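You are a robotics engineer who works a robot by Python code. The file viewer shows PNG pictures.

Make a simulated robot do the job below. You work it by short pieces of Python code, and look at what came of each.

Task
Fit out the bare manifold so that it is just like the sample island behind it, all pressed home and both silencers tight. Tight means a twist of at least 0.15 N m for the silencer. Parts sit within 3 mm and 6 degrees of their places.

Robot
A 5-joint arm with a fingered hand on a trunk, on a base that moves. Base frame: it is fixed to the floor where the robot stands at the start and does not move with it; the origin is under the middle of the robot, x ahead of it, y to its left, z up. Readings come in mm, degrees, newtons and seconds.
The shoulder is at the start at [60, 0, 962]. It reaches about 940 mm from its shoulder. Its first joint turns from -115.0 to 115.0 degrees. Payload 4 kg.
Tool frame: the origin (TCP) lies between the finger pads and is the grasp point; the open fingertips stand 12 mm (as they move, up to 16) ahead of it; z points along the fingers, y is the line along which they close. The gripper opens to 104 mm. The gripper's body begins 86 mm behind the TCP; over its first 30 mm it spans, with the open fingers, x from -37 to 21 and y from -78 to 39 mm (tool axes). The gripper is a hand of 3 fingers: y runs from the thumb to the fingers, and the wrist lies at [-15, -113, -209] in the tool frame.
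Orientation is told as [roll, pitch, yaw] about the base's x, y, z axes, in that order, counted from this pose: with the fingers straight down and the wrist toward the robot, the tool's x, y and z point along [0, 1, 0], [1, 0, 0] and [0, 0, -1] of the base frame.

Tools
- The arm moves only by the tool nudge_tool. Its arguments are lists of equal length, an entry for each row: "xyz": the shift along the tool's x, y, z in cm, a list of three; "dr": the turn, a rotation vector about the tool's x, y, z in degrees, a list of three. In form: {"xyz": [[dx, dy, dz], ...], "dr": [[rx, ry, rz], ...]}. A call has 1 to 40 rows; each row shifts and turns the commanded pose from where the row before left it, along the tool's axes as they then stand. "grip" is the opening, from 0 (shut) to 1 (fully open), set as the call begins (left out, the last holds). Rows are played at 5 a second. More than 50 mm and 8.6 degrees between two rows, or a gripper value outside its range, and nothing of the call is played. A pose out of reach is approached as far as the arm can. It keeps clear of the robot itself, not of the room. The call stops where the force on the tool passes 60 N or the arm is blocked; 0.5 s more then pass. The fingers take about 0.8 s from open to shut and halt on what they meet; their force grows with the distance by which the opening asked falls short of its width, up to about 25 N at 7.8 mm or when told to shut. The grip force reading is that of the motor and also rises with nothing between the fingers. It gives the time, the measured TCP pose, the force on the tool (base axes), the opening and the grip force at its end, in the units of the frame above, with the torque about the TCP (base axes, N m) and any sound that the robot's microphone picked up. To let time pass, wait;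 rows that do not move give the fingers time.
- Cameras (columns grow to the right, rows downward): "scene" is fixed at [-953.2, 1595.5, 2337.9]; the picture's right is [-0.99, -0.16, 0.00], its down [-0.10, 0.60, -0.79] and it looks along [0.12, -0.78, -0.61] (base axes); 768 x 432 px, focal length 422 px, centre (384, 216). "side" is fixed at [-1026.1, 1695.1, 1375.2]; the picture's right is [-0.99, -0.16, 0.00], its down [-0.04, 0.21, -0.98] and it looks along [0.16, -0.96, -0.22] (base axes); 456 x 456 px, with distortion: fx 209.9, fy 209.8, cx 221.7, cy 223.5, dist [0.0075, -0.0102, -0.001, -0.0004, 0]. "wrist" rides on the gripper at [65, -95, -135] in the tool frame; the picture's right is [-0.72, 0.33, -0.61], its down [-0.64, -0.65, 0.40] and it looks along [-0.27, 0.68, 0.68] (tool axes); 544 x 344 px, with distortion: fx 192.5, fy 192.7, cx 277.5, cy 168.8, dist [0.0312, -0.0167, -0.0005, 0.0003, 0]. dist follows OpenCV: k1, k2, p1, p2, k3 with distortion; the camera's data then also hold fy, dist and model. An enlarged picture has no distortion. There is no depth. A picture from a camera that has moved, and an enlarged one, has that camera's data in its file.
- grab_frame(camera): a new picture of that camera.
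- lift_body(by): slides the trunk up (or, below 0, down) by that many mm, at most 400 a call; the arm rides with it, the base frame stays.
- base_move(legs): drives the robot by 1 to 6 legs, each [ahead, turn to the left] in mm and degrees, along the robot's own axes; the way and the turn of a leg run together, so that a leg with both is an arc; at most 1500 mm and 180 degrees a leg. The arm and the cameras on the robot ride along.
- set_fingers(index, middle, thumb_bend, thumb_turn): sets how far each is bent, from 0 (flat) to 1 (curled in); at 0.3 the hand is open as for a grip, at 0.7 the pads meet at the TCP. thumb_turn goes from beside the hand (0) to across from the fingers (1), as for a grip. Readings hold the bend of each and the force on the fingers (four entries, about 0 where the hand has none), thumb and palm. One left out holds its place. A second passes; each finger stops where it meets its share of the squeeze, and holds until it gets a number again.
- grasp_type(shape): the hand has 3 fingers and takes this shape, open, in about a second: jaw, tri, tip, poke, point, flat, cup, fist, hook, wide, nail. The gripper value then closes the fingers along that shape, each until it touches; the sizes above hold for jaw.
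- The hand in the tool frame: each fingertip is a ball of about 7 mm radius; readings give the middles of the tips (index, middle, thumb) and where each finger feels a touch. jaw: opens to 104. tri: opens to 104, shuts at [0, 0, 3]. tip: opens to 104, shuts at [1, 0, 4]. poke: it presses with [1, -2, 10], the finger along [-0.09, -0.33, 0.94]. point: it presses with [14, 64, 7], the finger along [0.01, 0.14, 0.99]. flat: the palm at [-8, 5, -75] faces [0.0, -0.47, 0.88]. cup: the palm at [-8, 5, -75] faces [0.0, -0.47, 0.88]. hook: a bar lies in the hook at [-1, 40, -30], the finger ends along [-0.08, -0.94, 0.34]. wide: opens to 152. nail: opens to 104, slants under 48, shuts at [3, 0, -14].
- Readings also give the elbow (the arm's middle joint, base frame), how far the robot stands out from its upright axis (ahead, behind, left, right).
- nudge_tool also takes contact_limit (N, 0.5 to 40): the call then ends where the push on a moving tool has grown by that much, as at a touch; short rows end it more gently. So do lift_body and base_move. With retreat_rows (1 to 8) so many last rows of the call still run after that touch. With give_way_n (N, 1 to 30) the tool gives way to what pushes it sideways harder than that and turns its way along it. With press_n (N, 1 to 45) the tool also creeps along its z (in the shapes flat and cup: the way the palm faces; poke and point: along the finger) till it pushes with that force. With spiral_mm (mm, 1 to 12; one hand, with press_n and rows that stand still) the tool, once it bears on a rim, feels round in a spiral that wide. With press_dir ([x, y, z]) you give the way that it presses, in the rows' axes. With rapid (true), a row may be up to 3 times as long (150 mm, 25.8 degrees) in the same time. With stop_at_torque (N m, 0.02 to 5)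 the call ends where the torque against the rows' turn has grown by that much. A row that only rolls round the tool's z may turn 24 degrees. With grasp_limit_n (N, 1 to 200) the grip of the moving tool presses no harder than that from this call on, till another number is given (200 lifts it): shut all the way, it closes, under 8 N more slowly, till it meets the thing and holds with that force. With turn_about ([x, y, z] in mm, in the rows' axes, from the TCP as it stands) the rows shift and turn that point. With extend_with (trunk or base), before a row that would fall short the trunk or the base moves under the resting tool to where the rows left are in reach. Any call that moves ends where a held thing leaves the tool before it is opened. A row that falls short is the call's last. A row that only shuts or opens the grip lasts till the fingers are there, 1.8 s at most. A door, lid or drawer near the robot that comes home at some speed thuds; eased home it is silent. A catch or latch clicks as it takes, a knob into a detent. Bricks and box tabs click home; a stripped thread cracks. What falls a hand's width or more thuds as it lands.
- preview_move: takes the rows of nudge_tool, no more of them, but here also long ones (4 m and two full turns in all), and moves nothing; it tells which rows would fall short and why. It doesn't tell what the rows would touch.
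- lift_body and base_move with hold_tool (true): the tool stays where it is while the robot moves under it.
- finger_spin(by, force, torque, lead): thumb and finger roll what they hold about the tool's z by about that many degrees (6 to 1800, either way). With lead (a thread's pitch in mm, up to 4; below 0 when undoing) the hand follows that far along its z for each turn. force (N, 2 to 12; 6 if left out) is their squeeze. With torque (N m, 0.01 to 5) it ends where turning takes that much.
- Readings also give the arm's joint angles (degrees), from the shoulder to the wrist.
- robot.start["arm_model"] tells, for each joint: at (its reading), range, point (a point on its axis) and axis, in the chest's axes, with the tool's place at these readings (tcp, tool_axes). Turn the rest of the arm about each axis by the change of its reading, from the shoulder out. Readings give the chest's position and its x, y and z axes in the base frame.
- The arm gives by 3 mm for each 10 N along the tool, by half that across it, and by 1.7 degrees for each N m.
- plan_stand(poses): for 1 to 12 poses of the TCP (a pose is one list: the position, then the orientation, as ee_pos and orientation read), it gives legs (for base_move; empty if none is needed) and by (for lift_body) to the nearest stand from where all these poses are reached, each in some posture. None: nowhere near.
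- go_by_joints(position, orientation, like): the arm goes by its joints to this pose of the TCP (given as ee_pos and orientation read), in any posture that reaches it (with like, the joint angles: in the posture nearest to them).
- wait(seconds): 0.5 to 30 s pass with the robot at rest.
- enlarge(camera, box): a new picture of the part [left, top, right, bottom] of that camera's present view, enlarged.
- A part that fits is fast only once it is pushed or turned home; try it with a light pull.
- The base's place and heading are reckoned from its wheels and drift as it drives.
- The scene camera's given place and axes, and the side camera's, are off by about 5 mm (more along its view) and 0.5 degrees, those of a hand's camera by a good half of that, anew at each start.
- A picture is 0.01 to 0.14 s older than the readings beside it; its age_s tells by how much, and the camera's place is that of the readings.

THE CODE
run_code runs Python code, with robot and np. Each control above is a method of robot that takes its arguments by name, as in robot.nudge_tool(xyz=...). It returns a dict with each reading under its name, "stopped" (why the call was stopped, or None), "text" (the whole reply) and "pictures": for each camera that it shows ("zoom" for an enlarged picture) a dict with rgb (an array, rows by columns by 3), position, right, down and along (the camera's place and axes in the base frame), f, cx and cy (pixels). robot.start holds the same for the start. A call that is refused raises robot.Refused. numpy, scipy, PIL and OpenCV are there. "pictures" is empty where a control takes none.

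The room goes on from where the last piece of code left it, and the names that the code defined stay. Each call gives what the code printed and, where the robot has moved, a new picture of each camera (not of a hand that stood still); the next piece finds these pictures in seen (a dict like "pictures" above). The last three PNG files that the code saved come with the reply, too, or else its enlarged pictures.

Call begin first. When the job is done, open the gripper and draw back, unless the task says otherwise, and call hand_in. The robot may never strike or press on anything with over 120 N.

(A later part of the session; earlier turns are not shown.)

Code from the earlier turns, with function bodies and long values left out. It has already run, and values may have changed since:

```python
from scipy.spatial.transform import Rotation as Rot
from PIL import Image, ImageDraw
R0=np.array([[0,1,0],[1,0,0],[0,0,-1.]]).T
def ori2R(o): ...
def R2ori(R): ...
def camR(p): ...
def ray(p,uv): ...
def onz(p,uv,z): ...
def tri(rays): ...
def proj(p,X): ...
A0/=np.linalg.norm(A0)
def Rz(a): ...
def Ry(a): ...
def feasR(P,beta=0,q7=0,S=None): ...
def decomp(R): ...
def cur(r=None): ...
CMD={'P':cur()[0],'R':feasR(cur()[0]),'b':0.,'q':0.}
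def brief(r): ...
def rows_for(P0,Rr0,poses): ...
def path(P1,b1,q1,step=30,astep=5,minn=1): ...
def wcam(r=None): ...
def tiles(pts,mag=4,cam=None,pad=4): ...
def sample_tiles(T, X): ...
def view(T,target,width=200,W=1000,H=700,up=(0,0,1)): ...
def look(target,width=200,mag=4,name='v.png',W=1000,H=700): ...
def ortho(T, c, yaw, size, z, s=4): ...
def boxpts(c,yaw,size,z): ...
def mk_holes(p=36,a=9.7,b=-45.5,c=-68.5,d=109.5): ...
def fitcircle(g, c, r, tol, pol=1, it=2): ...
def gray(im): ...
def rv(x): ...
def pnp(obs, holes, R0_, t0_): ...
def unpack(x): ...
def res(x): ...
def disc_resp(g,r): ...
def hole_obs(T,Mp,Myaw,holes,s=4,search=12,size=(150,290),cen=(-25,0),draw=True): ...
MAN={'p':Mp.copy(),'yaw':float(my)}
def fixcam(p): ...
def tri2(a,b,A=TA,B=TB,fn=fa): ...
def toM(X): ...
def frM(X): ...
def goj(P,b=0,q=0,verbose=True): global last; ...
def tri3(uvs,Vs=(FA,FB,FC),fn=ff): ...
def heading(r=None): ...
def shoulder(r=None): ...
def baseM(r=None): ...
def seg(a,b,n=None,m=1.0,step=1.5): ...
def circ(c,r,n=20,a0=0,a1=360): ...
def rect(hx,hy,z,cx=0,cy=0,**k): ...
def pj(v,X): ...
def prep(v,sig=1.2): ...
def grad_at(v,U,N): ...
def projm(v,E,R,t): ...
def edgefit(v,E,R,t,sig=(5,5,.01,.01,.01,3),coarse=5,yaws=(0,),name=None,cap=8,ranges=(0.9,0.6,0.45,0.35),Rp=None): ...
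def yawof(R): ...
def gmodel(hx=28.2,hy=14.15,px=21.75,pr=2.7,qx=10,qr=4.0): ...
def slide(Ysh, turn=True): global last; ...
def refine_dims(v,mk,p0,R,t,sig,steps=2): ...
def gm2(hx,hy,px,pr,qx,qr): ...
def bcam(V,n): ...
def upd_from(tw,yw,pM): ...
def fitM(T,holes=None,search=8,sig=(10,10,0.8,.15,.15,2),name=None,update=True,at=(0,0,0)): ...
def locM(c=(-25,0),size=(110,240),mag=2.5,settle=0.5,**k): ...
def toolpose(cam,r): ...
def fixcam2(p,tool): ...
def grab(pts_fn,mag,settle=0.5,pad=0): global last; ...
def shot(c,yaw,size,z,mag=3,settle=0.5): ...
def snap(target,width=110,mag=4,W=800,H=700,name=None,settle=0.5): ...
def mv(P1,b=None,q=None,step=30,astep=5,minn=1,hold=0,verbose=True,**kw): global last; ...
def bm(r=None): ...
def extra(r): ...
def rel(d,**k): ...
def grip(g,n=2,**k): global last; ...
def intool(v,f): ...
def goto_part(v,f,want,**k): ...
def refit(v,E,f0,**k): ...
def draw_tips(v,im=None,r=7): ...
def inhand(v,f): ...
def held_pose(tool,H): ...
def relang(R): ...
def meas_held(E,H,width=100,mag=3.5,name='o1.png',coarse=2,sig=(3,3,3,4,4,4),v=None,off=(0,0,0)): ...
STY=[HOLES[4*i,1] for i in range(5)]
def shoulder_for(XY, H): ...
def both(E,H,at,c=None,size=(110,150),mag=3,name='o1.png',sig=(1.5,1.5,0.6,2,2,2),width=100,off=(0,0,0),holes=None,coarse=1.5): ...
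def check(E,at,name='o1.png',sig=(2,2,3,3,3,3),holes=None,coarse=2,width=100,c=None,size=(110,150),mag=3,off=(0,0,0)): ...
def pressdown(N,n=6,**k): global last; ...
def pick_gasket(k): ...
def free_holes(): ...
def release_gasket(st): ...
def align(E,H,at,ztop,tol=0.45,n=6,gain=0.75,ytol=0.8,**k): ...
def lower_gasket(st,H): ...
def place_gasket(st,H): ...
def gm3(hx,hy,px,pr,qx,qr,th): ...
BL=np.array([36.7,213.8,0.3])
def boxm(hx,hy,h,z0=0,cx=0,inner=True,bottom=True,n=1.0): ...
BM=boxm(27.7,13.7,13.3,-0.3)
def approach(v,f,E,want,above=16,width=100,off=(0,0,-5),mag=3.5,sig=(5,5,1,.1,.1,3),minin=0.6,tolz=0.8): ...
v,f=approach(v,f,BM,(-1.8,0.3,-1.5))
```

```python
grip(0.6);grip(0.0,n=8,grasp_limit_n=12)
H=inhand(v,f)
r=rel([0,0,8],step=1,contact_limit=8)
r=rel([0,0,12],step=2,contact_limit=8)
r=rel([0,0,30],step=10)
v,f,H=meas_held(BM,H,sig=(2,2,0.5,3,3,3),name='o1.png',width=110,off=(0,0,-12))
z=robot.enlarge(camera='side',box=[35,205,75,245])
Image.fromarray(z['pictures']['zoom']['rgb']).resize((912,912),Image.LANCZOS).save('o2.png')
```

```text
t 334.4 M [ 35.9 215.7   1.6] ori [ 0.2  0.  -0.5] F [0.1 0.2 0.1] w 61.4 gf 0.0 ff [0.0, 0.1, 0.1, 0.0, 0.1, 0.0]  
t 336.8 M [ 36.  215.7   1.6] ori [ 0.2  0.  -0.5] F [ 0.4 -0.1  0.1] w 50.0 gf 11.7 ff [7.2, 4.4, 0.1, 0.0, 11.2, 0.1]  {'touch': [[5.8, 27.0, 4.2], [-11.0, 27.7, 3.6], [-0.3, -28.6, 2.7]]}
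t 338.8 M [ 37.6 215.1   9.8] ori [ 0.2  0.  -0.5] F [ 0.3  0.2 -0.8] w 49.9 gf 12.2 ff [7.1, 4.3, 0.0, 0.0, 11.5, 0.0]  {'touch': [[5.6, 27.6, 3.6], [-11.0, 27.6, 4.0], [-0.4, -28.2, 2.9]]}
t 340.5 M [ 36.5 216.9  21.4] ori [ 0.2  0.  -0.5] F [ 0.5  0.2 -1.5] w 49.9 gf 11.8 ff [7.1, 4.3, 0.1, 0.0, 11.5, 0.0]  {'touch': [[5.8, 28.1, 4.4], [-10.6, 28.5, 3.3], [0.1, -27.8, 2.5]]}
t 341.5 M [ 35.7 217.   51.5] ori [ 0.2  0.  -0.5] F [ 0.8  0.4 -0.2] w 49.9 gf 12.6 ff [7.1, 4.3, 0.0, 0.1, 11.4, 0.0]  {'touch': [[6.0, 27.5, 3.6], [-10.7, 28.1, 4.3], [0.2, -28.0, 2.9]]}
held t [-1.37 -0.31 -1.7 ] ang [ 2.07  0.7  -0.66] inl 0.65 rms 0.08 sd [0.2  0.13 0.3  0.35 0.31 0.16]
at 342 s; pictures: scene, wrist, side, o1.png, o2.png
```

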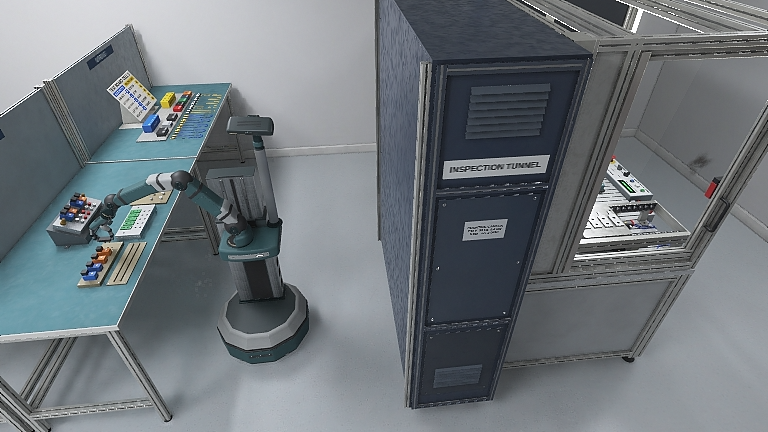

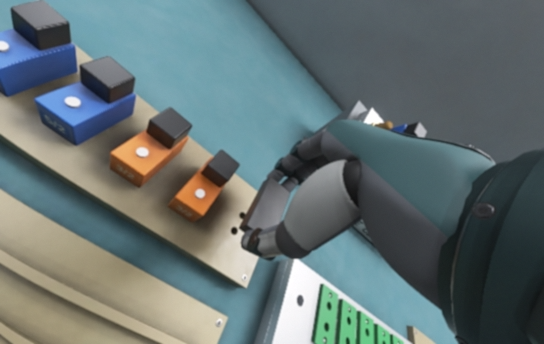

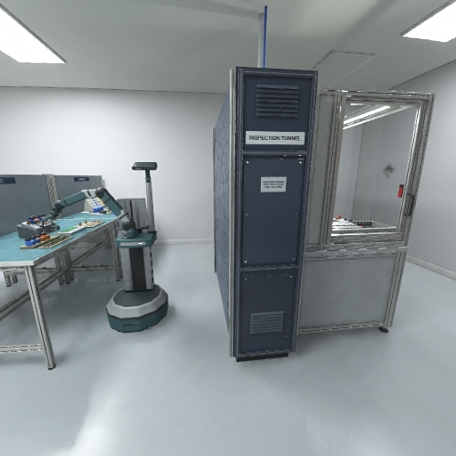

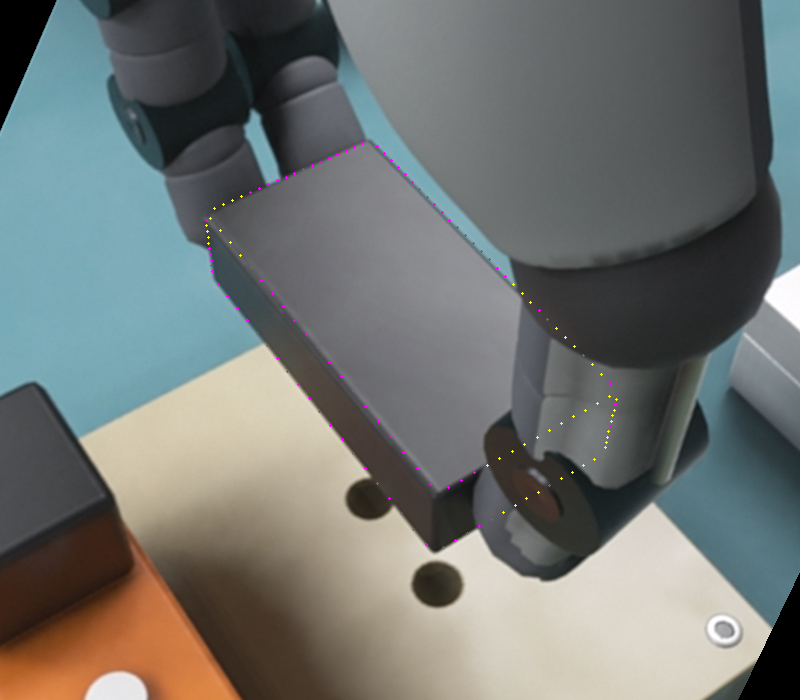

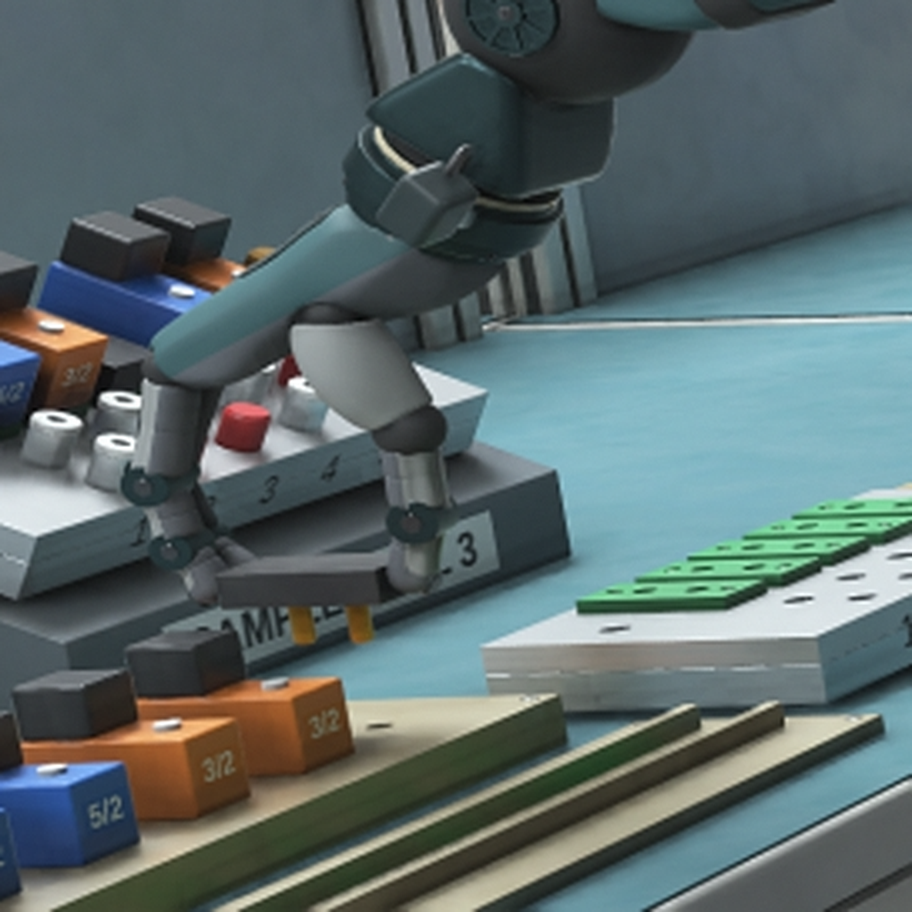

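```python
def cutfront(E,xmax=-3,ymin=4): return E[~((E[:,0]<xmax)&(E[:,1]<ymin))]
BMh=cutfront(boxm(27.7,13.7,13.3,-0.3,n=1.4))
v,f,H=meas_held(BMh,H,sig=(2,2,0.5,3,3,3),name=None,v=v)
def tipframe(E,H,dz):
    E2=E.copy();E2[:,2]+=dz;return E2,dict(R=H['R'],t=H['t']+H['R']@np.array([0,0,-dz]))
BMt,Ht=tipframe(BMh,H,28)
rel([-30,0,15],verbose=False)
slide(shoulder_for((0,0),Ht)+3)
mv(frM([0,2,62]),verbose=False)
m=locM(c=(-25,0),size=(110,240),at=(0,0,0),holes=free_holes(),name='o2.png')
Rp,tp=held_pose(m['V']['tool'],Ht);e=m['R'].T@(tp-m['t'])-[0,0,10];print(e)
assert np.abs(e[:2]).max()<9
rel(-e,step=10,verbose=False)
b=align(BMt,Ht,(0,0),8.5,size=(110,200),c=(-30,10),off=(0,0,16),sig=(1.5,1.5,0.4,2,2,2),width=110);Ht=b['H']
```

```text
held t [-1.36 -0.31 -1.72] ang [ 2.03  0.77 -0.67] inl 0.81 rms 0.06 sd [0.19 0.13 0.29 0.31 0.29 0.14]
slide -> (array([-608.14,  -74.74]), array([-609.07,  -14.75]), np.float64(90.89155052412085)) None
locM n 12 x [-0.44  2.81 -0.45 -0.03  0.14 -0.31] rms 0.46
[ 1.52 -1.76 25.8 ]
part in M: err [1.21 0.55 9.72] ang [1.83 0.72 0.12] | inl 0.83 H [-0.51 -0.76 26.26] | man n 11 rms 0.54 tiles 6
part in M: err [-0.79 -0.24  9.42] ang [1.8  0.77 0.1 ] | inl 0.81 H [-0.52 -0.77 26.27] | man n 11 rms 0.45 tiles 6
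part in M: err [-0.6   0.77  9.18] ang [ 1.92  0.7  -0.06] | inl 0.86 H [-0.46 -0.8  26.22] | man n 11 rms 0.37 tiles 6
part in M: err [ 0.37 -0.35  8.83] ang [ 1.8   0.65 -1.2 ] | inl 0.83 H [-0.38 -0.78 26.28] | man n 11 rms 0.36 tiles 6
part in M: err [-0.29  0.09  8.49] ang [1.98 0.68 0.77] | inl 0.82 H [-0.27 -0.67 26.13] | man n 11 rms 0.57 tiles 6
at 351 s; pictures: scene, wrist, side, o2.png, o1.png
```

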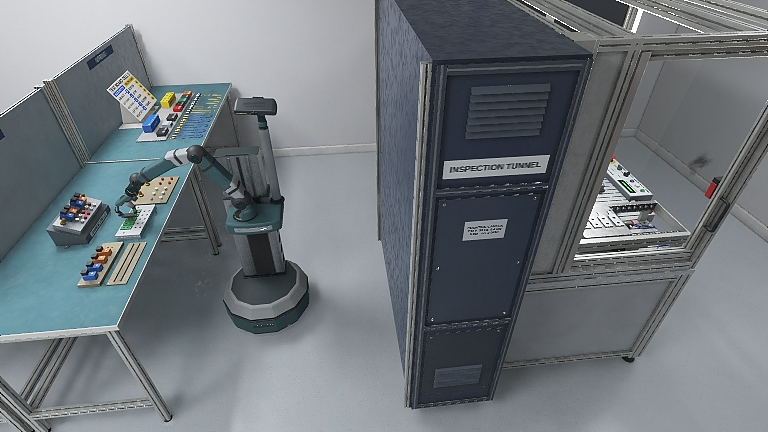

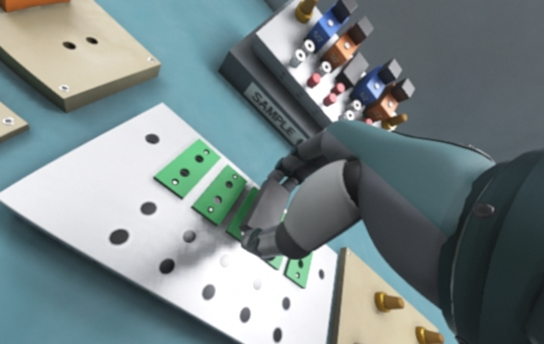

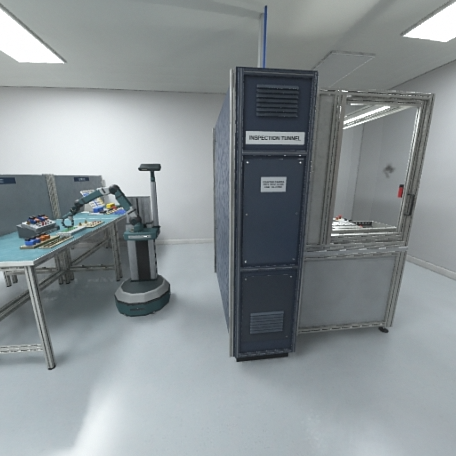

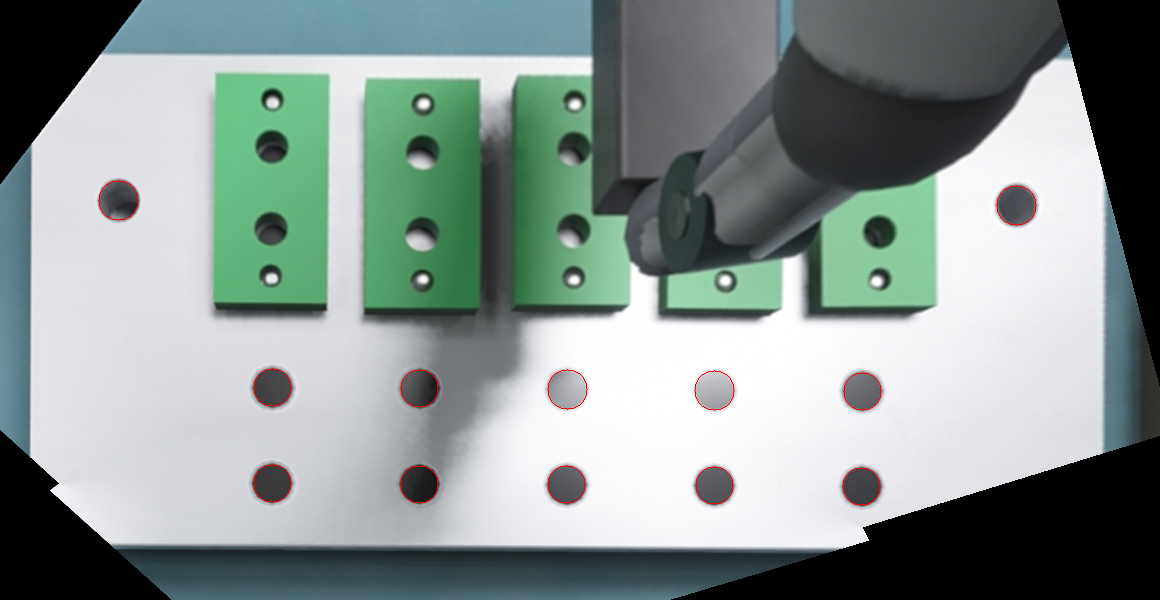

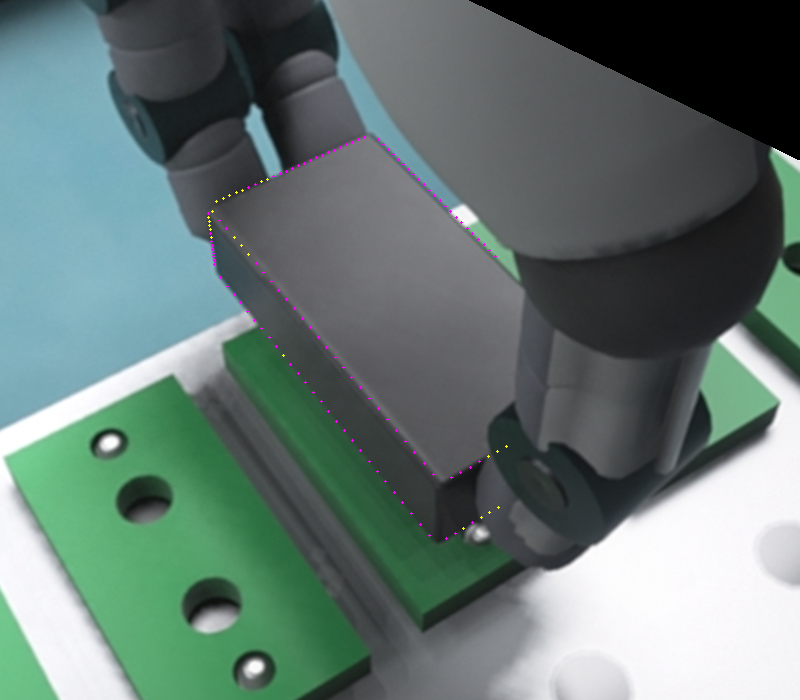

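```python
kwB=dict(size=(110,200),c=(-30,10),off=(0,0,16),sig=(1.5,1.5,0.4,2,2,2),width=110)
r=rel([0,0,-19],step=0.8,contact_limit=4)
b=both(BMt,Ht,(0,0),holes=free_holes(),**kwB);Ht=b['H']
```

```text
t 357.0 M [ 0.3  2.1 17. ] ori [-0.6  0.1  1.6] F [0.6 1.7 2. ] w 49.7 gf 11.9 ff [7.8, 4.0, 0.0, 0.0, 11.9, 0.0] STOP stopped in row 24: the force on the tool changed by as much as was asked; the commanded pose now lies on the row's line, as far al {'touch': [[6.1, 26.2, 3.9], [-9.8, 27.4, 3.1], [1.5, -29.2, 2.9]], 'heard': 'snap', 'stopped in row 24': "the force on the tool changed by as much as was asked; the commanded pose now lies on the row's line, as far along as the tool got"}
part in M: err [ 0.12  0.45 -8.31] ang [1.92 0.56 0.82] | inl 0.80 H [ 0.5  -0.65 26.31] | man n 9 rms 0.36 tiles 6
at 357 s; pictures: scene, wrist, side, o1.png
```

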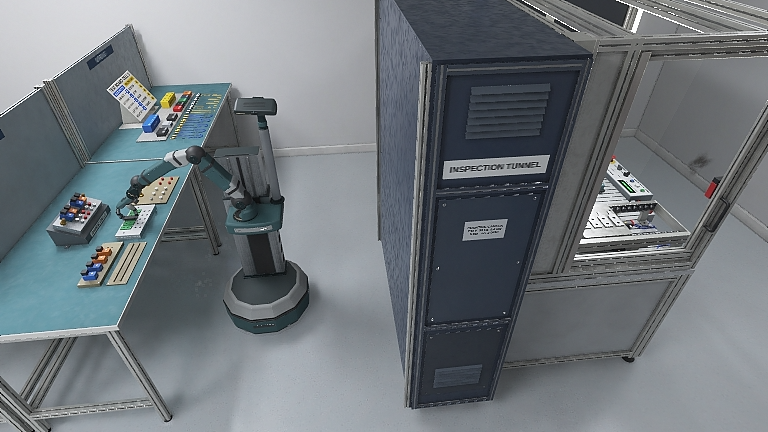

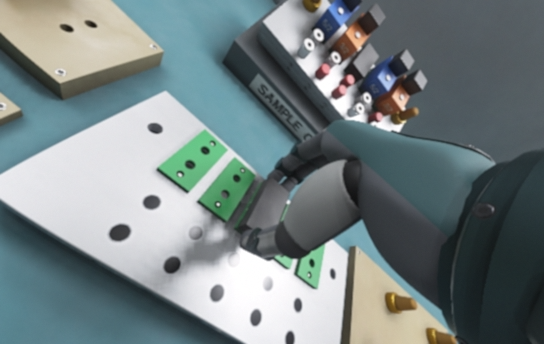

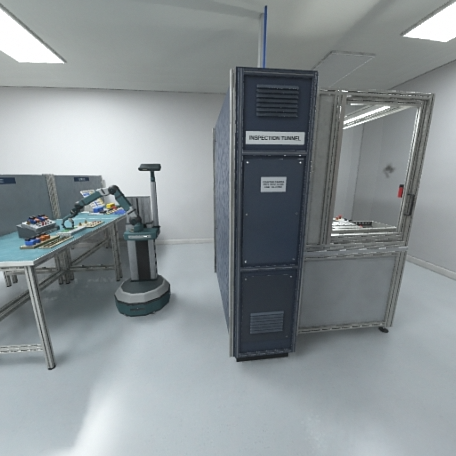

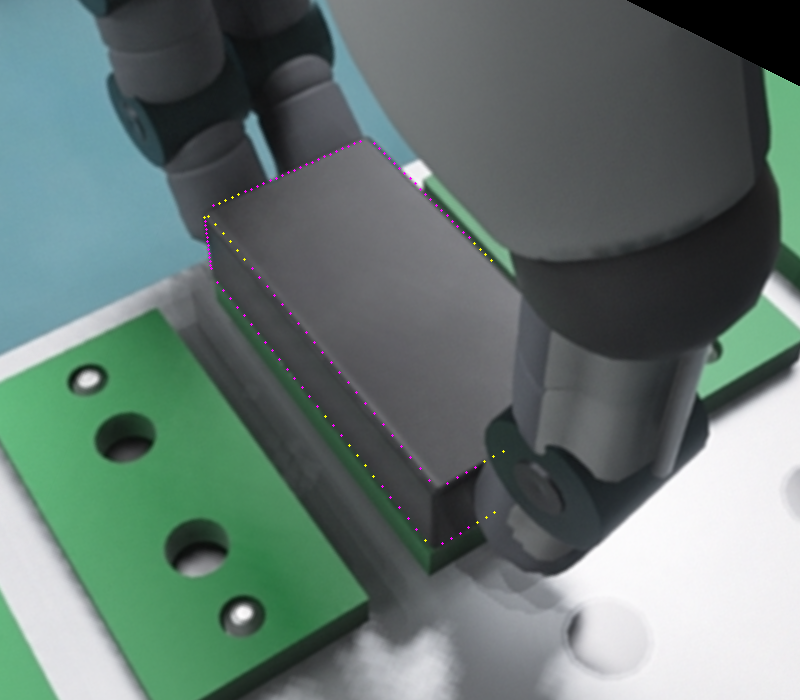

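```python
pressdown(10,n=7)
r=rel([0,0,7],step=0.5,contact_limit=14)
last=robot.wait(seconds=0.5);bm()
```

```text
t 359.0 M [ 1.5 -1.6 17. ] ori [-0.5 -0.2  1.5] F [-0.2  3.   7.8] w 49.8 gf 12.4 ff [8.1, 4.2, 0.1, 0.1, 12.6, 0.0]  {'touch': [[5.6, 26.8, 4.0], [-10.0, 27.0, 4.6], [1.2, -29.1, 2.9]]}
t 362.0 M [ 0.   0.5 17.6] ori [-0.6 -0.1  1.3] F [-0.4  2.3 -1.8] w 49.9 gf 11.8 ff [7.3, 4.3, 0.0, 0.0, 11.5, 0.1]  {'touch': [[6.8, 27.8, 4.4], [-10.8, 26.8, 3.9], [-0.5, -29.6, 3.3]]}
t 362.6 M [-0.   0.3 17.8] ori [-0.6  0.   1.3] F [ 0.5  3.  -2. ] w 49.9 gf 11.9 ff [7.4, 4.3, 0.0, 0.0, 11.1, 0.0]  {'touch': [[6.6, 28.5, 4.0], [-11.0, 26.3, 3.9], [-0.4, -28.3, 2.7]]}
at 363 s; pictures: scene, wrist, side
```

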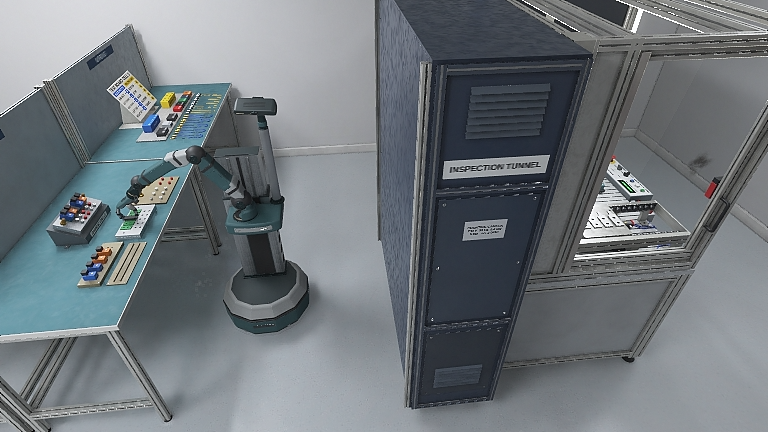

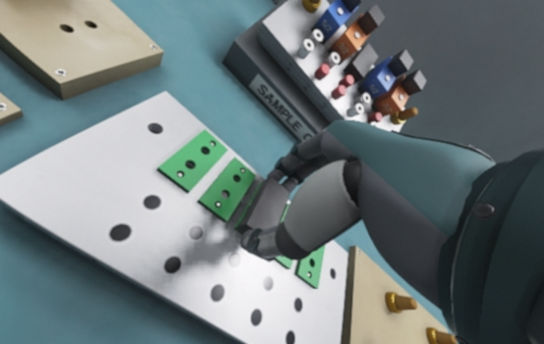

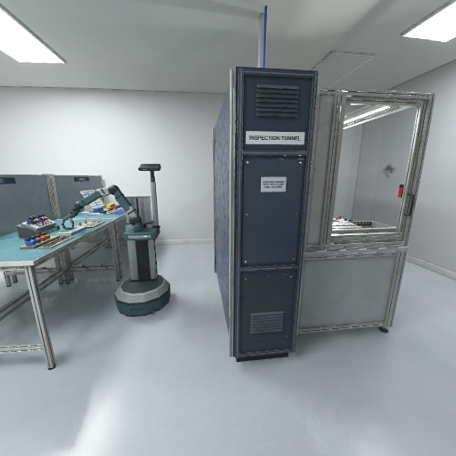

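```python
r=rel([0,0,1.5],step=0.5,hold=3)
r=rel([0,0,-2.5],step=0.5,hold=2)
grip(0.64,n=4);rel([0,0,30],step=6,verbose=False);rel([-25,-25,0],q=0,verbose=False)
c=check(BM,(0,0,19),holes=free_holes(),name='o2.png',size=(110,200),off=(0,0,-8))
```

```text
t 363.8 M [-0.2  0.2 18.1] ori [-0.6  0.   1.3] F [ 0.6  4.5 -4.2] w 49.9 gf 12.2 ff [6.9, 4.4, 0.0, 0.1, 10.5, 0.1]  {'touch': [[5.8, 27.8, 3.3], [-9.2, 27.6, 3.2], [1.0, -28.4, 3.4]]}
t 365.3 M [-0.  -0.  17.6] ori [-0.6 -0.2  1.3] F [-0.1  5.   0.5] w 49.7 gf 11.8 ff [7.1, 4.3, 0.0, 0.1, 11.5, 0.0]  {'touch': [[5.7, 28.0, 4.4], [-10.2, 27.7, 4.4], [1.3, -28.5, 3.0]]}
t 367.3 M [ 0.1 -0.  17.5] ori [-0.6 -0.1  1.5] F [-0.2  1.2  0.2] w 66.8 gf 0.1 ff [0.1, 0.0, 0.0, 0.0, 0.0, 0.0]  
placed: err [0.53 0.16 0.67] ang [-0.84  0.58  0.56] | inl 0.79 sd [0.29 0.11 0.43] | man n 8 rms 0.19
at 370 s; pictures: scene, wrist, side, o2.png
```

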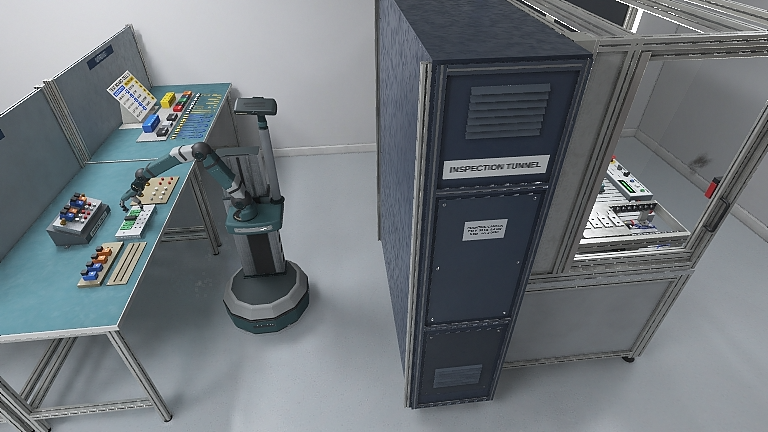

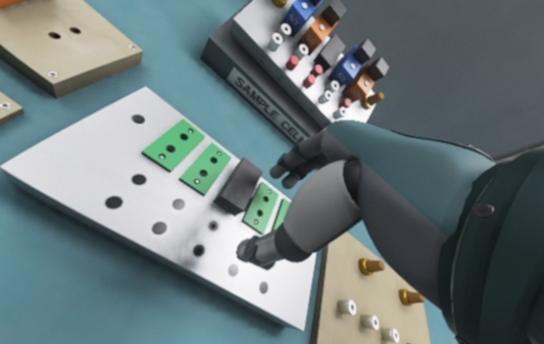

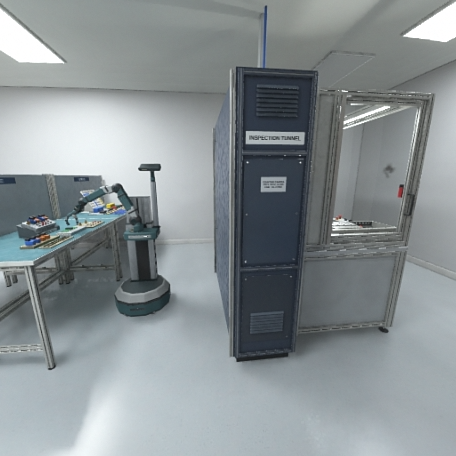

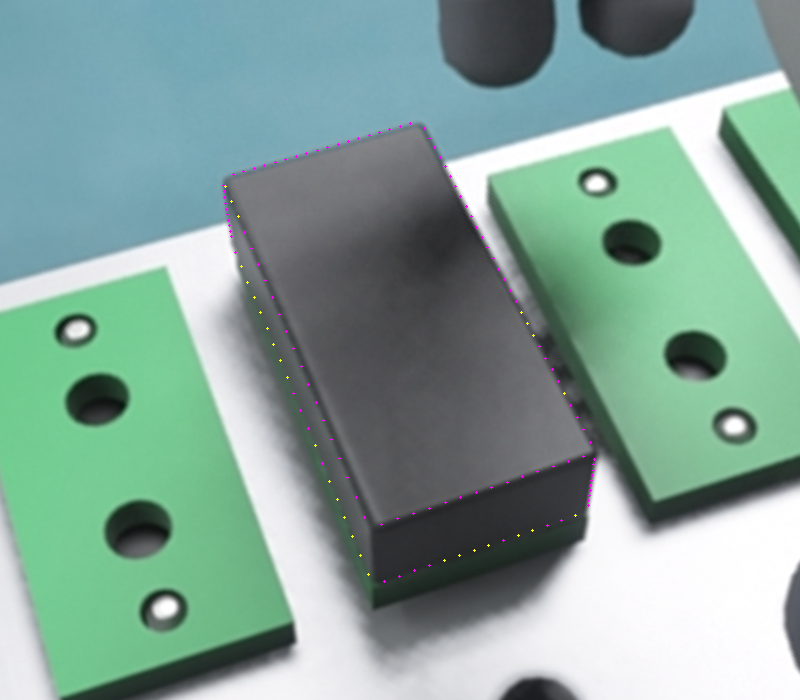

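```python
mv(frM([-60,-15,80]),verbose=False)
last=robot.grasp_type(shape='tip');grip(0.27,n=1)
slide(-430)
from scipy.optimize import brentq
QF=-25
BF=brentq(lambda b:(Ry(b)@Rot.from_rotvec(A0*np.radians(QF)).as_matrix()@R0)[2,1],-10,10);print(BF,R2ori(Ry(BF)@Rot.from_rotvec(A0*np.radians(QF)).as_matrix()@R0))
goj(frM([-80,-200,75]),b=BF,q=QF)
mv(frM([-70,-60,60]))
m=locM(c=(-25,0),size=(130,270),at=(-50,0,0),holes=free_holes(),name='o1.png',search=14)
print(baseM())
```

```text
t 373.9 M [-60.7 -15.8  75.3] ori [ 0.2 -0.1 -1.7] F [ 0.1  0.  -0.1] w 24.8 gf 0.2 ff [0.0, 0.0, 0.0, 0.1, 0.1, 0.0]  
slide -> (array([-603.44, -493.64]), array([-604.32, -433.65]), np.float64(90.84692842663597)) None
-2.7422161895728463 [-15.68   0.    19.72]
t 378.2 pos [702.1, -173.0, 966.4] ori [-15.9, 0.1, 63.1] F [0.2, -0.3, -0.4] M [0.02, 0.04, 0.02] w 27.8 gf 0.0 stop None
   want [ 701.29 -172.96  966.06] [-15.68   0.    63.04]
t 379.7 M [-69.2 -60.2  62.9] ori [-15.5   0.1  54.4] F [-1.   0.5 -0.5] w 27.8 gf 0.0 ff [0.0, 0.0, 0.1, 0.0, 0.1, 0.0]  
locM n 11 x [-6.32  4.73 -0.6  -0.05  0.11  0.19] rms 0.46
(array([-598.72, -496.29]), array([-599.43, -436.29]), np.float64(90.6800639198015))
at 380 s; pictures: scene, wrist, side, o1.png
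```

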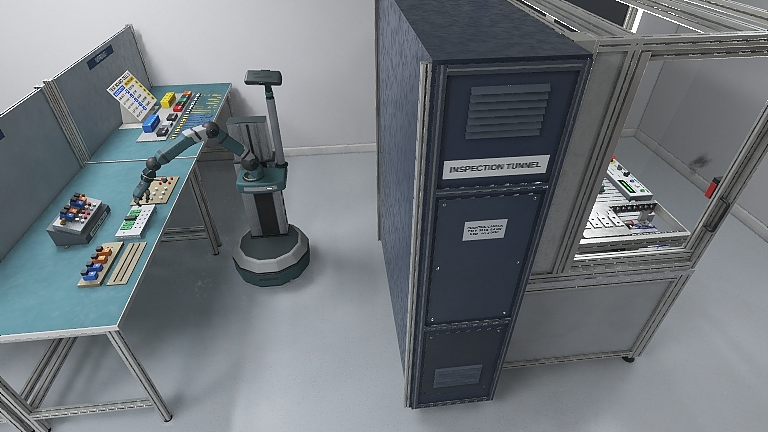

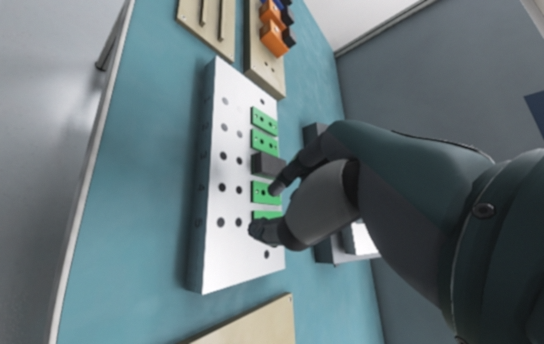

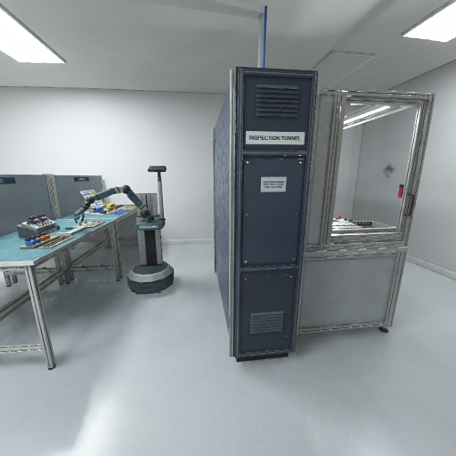

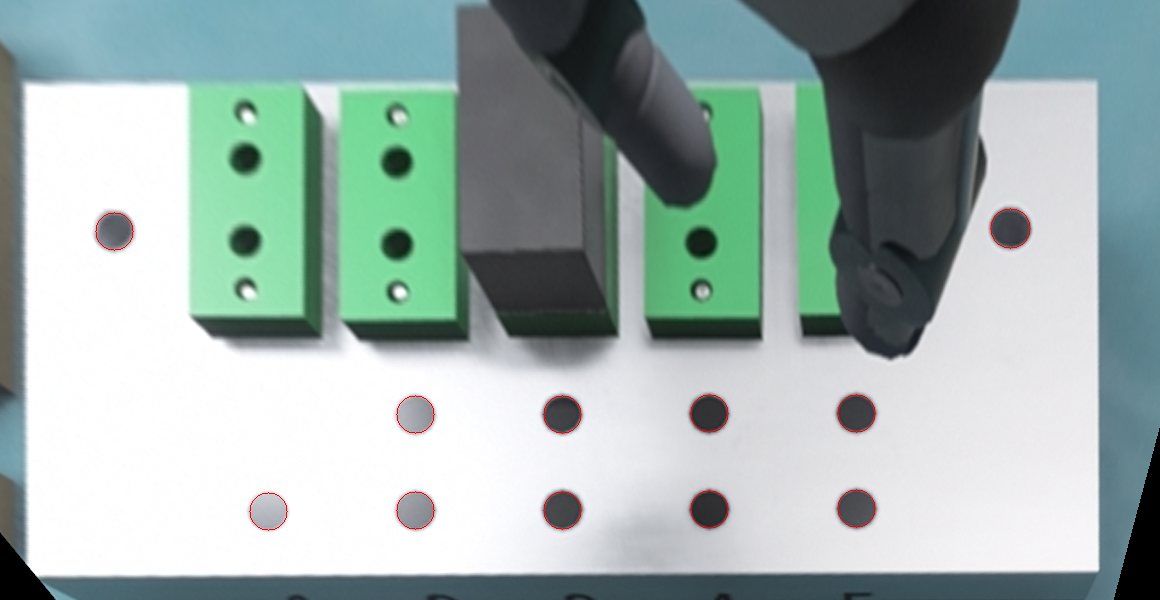

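```python
FIT={'b1':(-38.7,-210),'b2':(-38.7,-260),'b3':(-38.7,-310),'f1':(-93.7,-210),'f2':(-93.7,-260),'f3':(-93.7,-310)}
PLG={'b1':(-38.7,-380),'b2':(-38.7,-430),'f1':(-93.7,-380),'f2':(-93.7,-430)}
mv(frM([-60,-200,65]),verbose=False);mv(frM([-75,-385,35]))
v2=snap(frM([-38.7,-380,-10]),50,6,name='o2.png')
mv(frM([-75,-215,35]))
v=snap(frM([-38.7,-210,-8]),50,6,name='o1.png')
```

```text
t 384.3 M [ -74.2 -387.4   34.2] ori [-16.1   0.1  25.6] F [-0.2 -0.2  0.8] w 27.8 gf 0.0 ff [0.0, 0.1, 0.1, 0.0, 0.0, 0.1]  
t 386.9 M [ -75.3 -215.1   36.3] ori [-15.8   0.   42.7] F [-0.4 -0.3  0.3] w 27.8 gf 0.1 ff [0.1, 0.1, 0.0, 0.0, 0.0, 0.0]
at 387 s; pictures: scene, wrist, side, o2.png, o1.png
```

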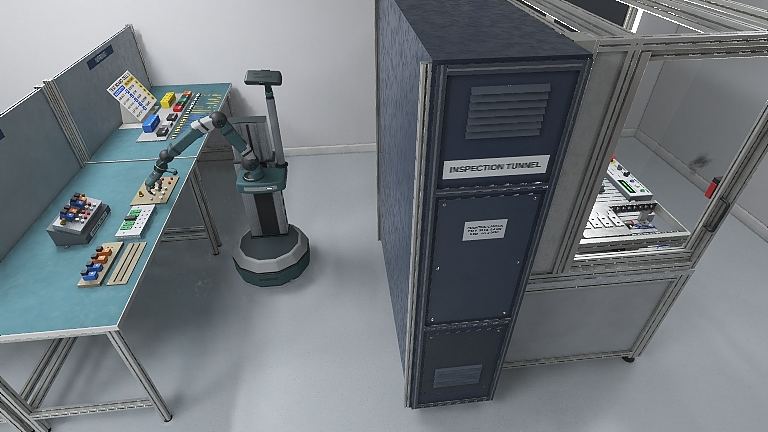

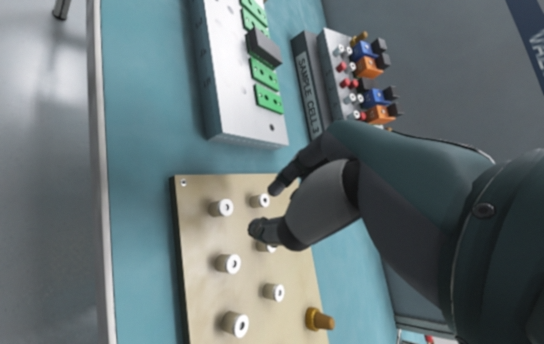

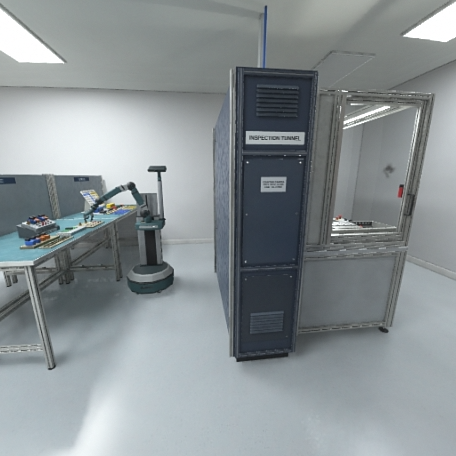

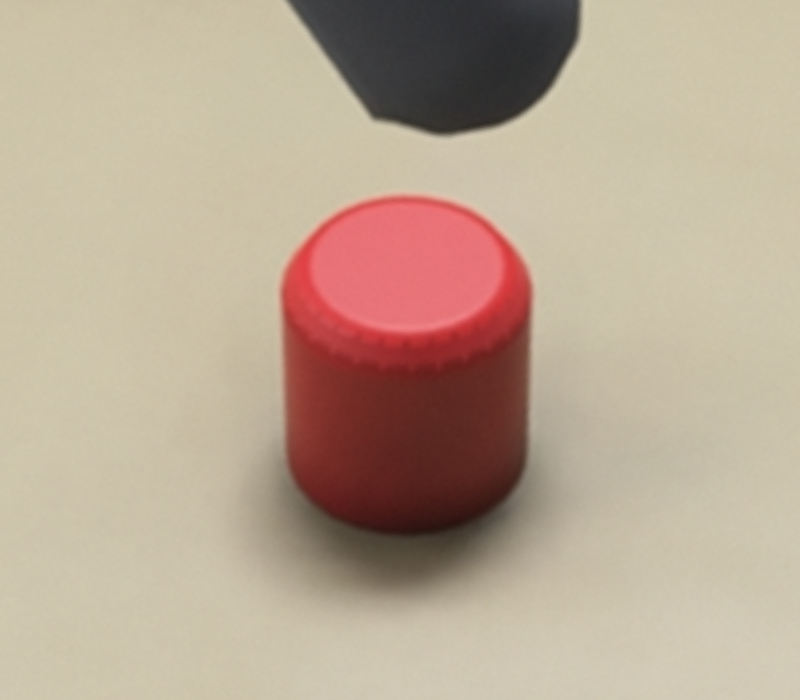

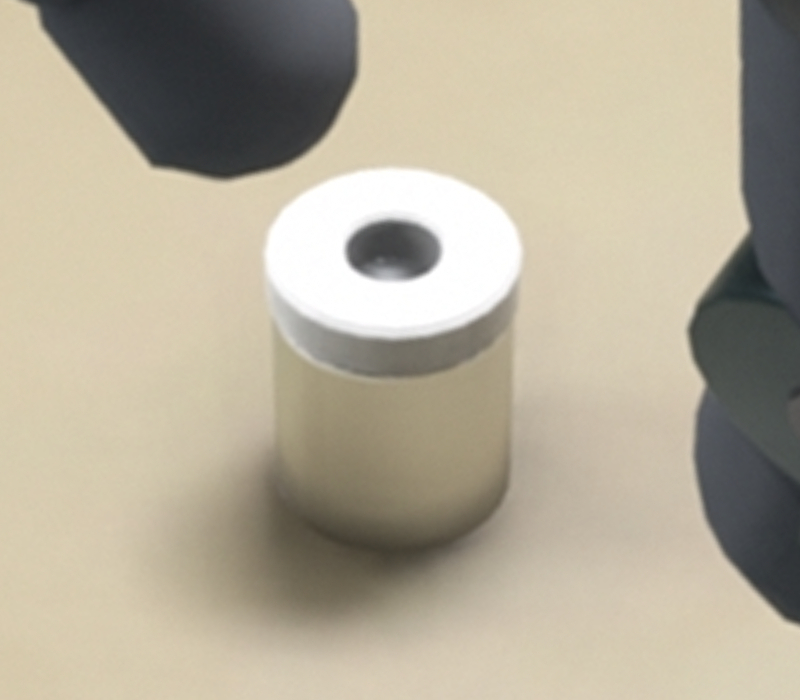

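```python
def cam_az(v,t,R=None):
    R=Rz(MAN['yaw']) if R is None else R
    d=R.T@(v['position']-t);return np.degrees(np.arctan2(d[1],d[0]))
def sides(r,z0,z1,az,n=10,r1=None,which=(1,-1)):
    r1=r if r1 is None else r1
    return np.vstack([seg((r*np.cos(np.radians(az+s*87.5)),r*np.sin(np.radians(az+s*87.5)),z0),(r1*np.cos(np.radians(az+s*87.5)),r1*np.sin(np.radians(az+s*87.5)),z1),n=n,m=0.3) for s in which])
def fit_model(az,R=7.7,rb=7.45,h=18,hc=3.6):
    return np.vstack([circ((0,0,-0.1),R,40),circ((0,0,0),2.9,20),circ((0,0,-hc),R,16,az-70,az+79),sides(rb,-5,-h+1,az),circ((0,0,-h),rb,20,az-80,az+88)])
def plug_model(az,R=7.5,rt=5.9,h=16):
    return np.vstack([circ((0,0,0),rt,24,az-110,az+119),circ((0,0,-0.2),rt+.45,12,az+130,az+239),sides(R,-3,-h+1,az,n=14),circ((0,0,-h+.1),R-.1,24,az-80,az+86)])
SIG0=(6,6,.01,.01,.01,.01)
def fit_round(v,mk,t,R=None,sig=SIG0,coarse=4,name=None,**k):
    R=Rz(MAN['yaw']) if R is None else R
    return edgefit(v,mk(cam_az(v,t,R)),R,t,sig=sig,coarse=coarse,name=name,cap=k.pop('cap',3),**k)
def small(v,target,width=50,W=480):
    u=view(v['T'],target,width,W,W);u.update({k:v[k] for k in('T','tool','r','cmd')});return u
tF=frM([-38.7,-210,0]);tP=frM([-38.7,-380,-2.5])
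va=small(v,tF-[0,0,8],40);fa_=fit_round(va,fit_model,tF,name=True);print(toM(fa_['t']),fa_['inl'])
vp=small(v2,tP-[0,0,8],40);fp_=fit_round(vp,plug_model,tP,name=True);print(toM(fp_['t']),fp_['inl'])
mv(frM([-20,-260,45]),b=15,q=10,verbose=False)
vb=snap(tF-[0,0,8],40,6,480,480);fb_=fit_round(vb,fit_model,tF,name=True);print(toM(fb_['t']),fb_['inl'])
mv(frM([-20,-430,45]),verbose=False)
vq=snap(tP-[0,0,8],40,6,480,480);fq_=fit_round(vq,plug_model,tP,name=True);print(toM(fq_['t']),fq_['inl'])
def rr(v,f): d=f['t']-v['position'];return v['position'],d/np.linalg.norm(d)
for A,B in(((va,fa_),(vb,fb_)),((vp,fp_),(vq,fq_))):
    X,e=tri([rr(*A),rr(*B)]);print(toM(X),e)
Image.fromarray(np.vstack([np.hstack([va['ov'],vb['ov']]),np.hstack([vp['ov'],vq['ov']])])).save('o1.png')
```

```text
[ -38.42 -209.6     0.  ] 0.9137931034482759
[ -39.42 -380.27   -2.5 ] 0.8636363636363636
[ -38.7  -209.54    0.  ] 0.7413793103448276
[ -38.57 -379.41   -2.5 ] 0.6136363636363636
[ -38.77 -209.57    0.3 ] [0.03, 0.03]
[ -38.6  -379.95   -3.16] [0.51, 0.51]
at 393 s; pictures: scene, wrist, side, o1.png
```

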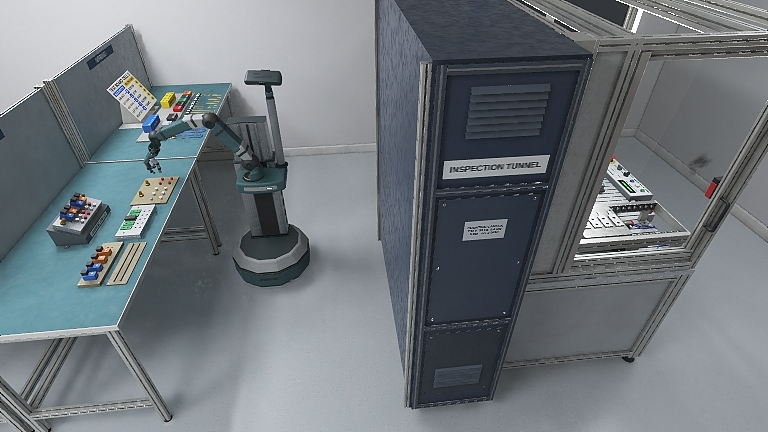

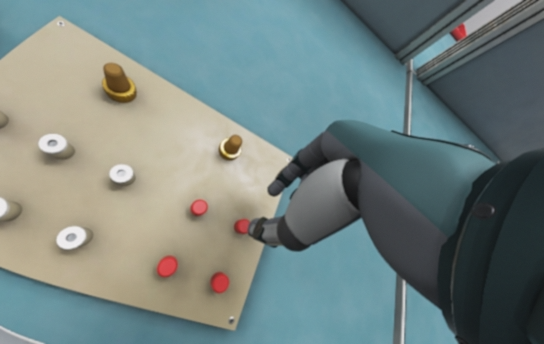

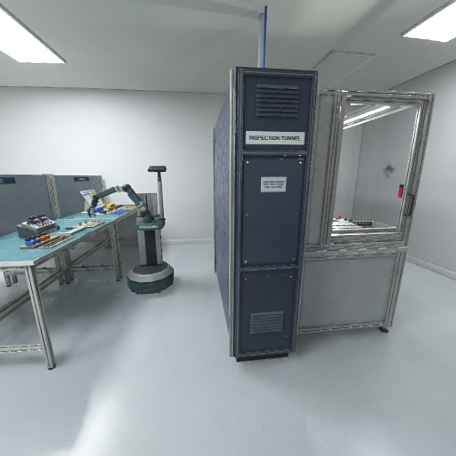

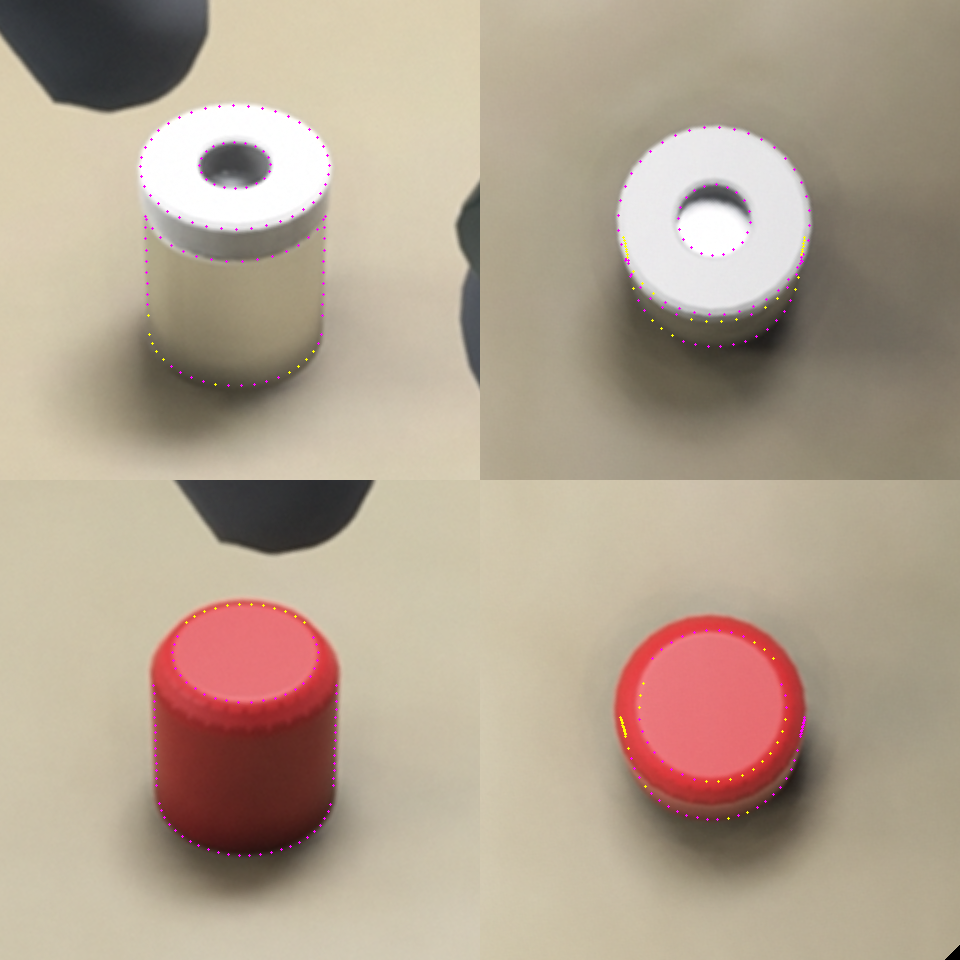

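```python
def plug_model(az,R=7.62,rt=5.85,h=15.5):
    return np.vstack([circ((0,0,0),rt,24,az-110,az+119),circ((0,0,-0.5),rt+.95,12,az+130,az+239),sides(R,-3,-h+1,az,n=14),circ((0,0,-h+.1),R-.1,24,az-80,az+86)])
G=np.array([0.9,0.0,3.3])
KIND={'fit':dict(mk=fit_model,top=0.0,depth=6.8,h=18),'plug':dict(mk=plug_model,top=-2.5,depth=5.8,h=15.5)}
def over_round(kind,xy):
    K=KIND[kind];t=frM([xy[0],xy[1],K['top']])
    mv(frM([xy[0],xy[1],max(45,toM(CMD['P'])[2])]),b=BF,q=QF,verbose=False,grip=0.27)
    goj(frM([xy[0],xy[1],30]),b=BF,q=QF,verbose=False)
    v=snap(t-[0,0,8],45,6,480,480);f=fit_round(v,K['mk'],t,coarse=6);print('%.2f'%f['inl'],toM(f['t']));assert f['inl']>0.6
    want=lambda up:G+v['tool'][1].T@np.array([0,0,K['depth']-up])
    goto_part(v,f,want(15),step=8,verbose=False)
    v=snap(t-[0,0,8],45,6,480,480);f=fit_round(v,K['mk'],f['t'],coarse=2.5);print('%.2f'%f['inl'],intool(v,f)[0]-want(15));assert f['inl']>0.5
    r=goto_part(v,f,want(0),step=3,contact_limit=3,verbose=False);assert not r['stopped']
    for i in range(4):
        v=snap(t-[0,0,8],55,6,600,600);f=fit_round(v,K['mk'],f['t'],coarse=2.5,name=True);e=intool(v,f)[0]-want(0);print('%.2f'%f['inl'],e)
        if (abs(e[0])<0.5 and abs(e[1])<0.9 and abs(e[2])<1.0) or i==3: break
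        goto_part(v,f,want(0)+0.3*e,verbose=False)
    Image.fromarray(draw_tips(v,v['ov'].copy())).save('o1.png')
    return v,f
v,f=over_round('fit',FIT['b1']);print(last['fingertips'])
```

```text
0.85 [ -39.72 -210.01    0.  ]
0.90 [ 0.45 -0.3  -1.34]
0.90 [0.67 0.24 0.45]
0.88 [ 0.1  -0.55  0.44]
[[0.0, 21.5, 4.1], [-8.5, -4.6, -46.7], [0.4, -22.4, 3.2]]
at 401 s; pictures: scene, wrist, side, o1.png
```

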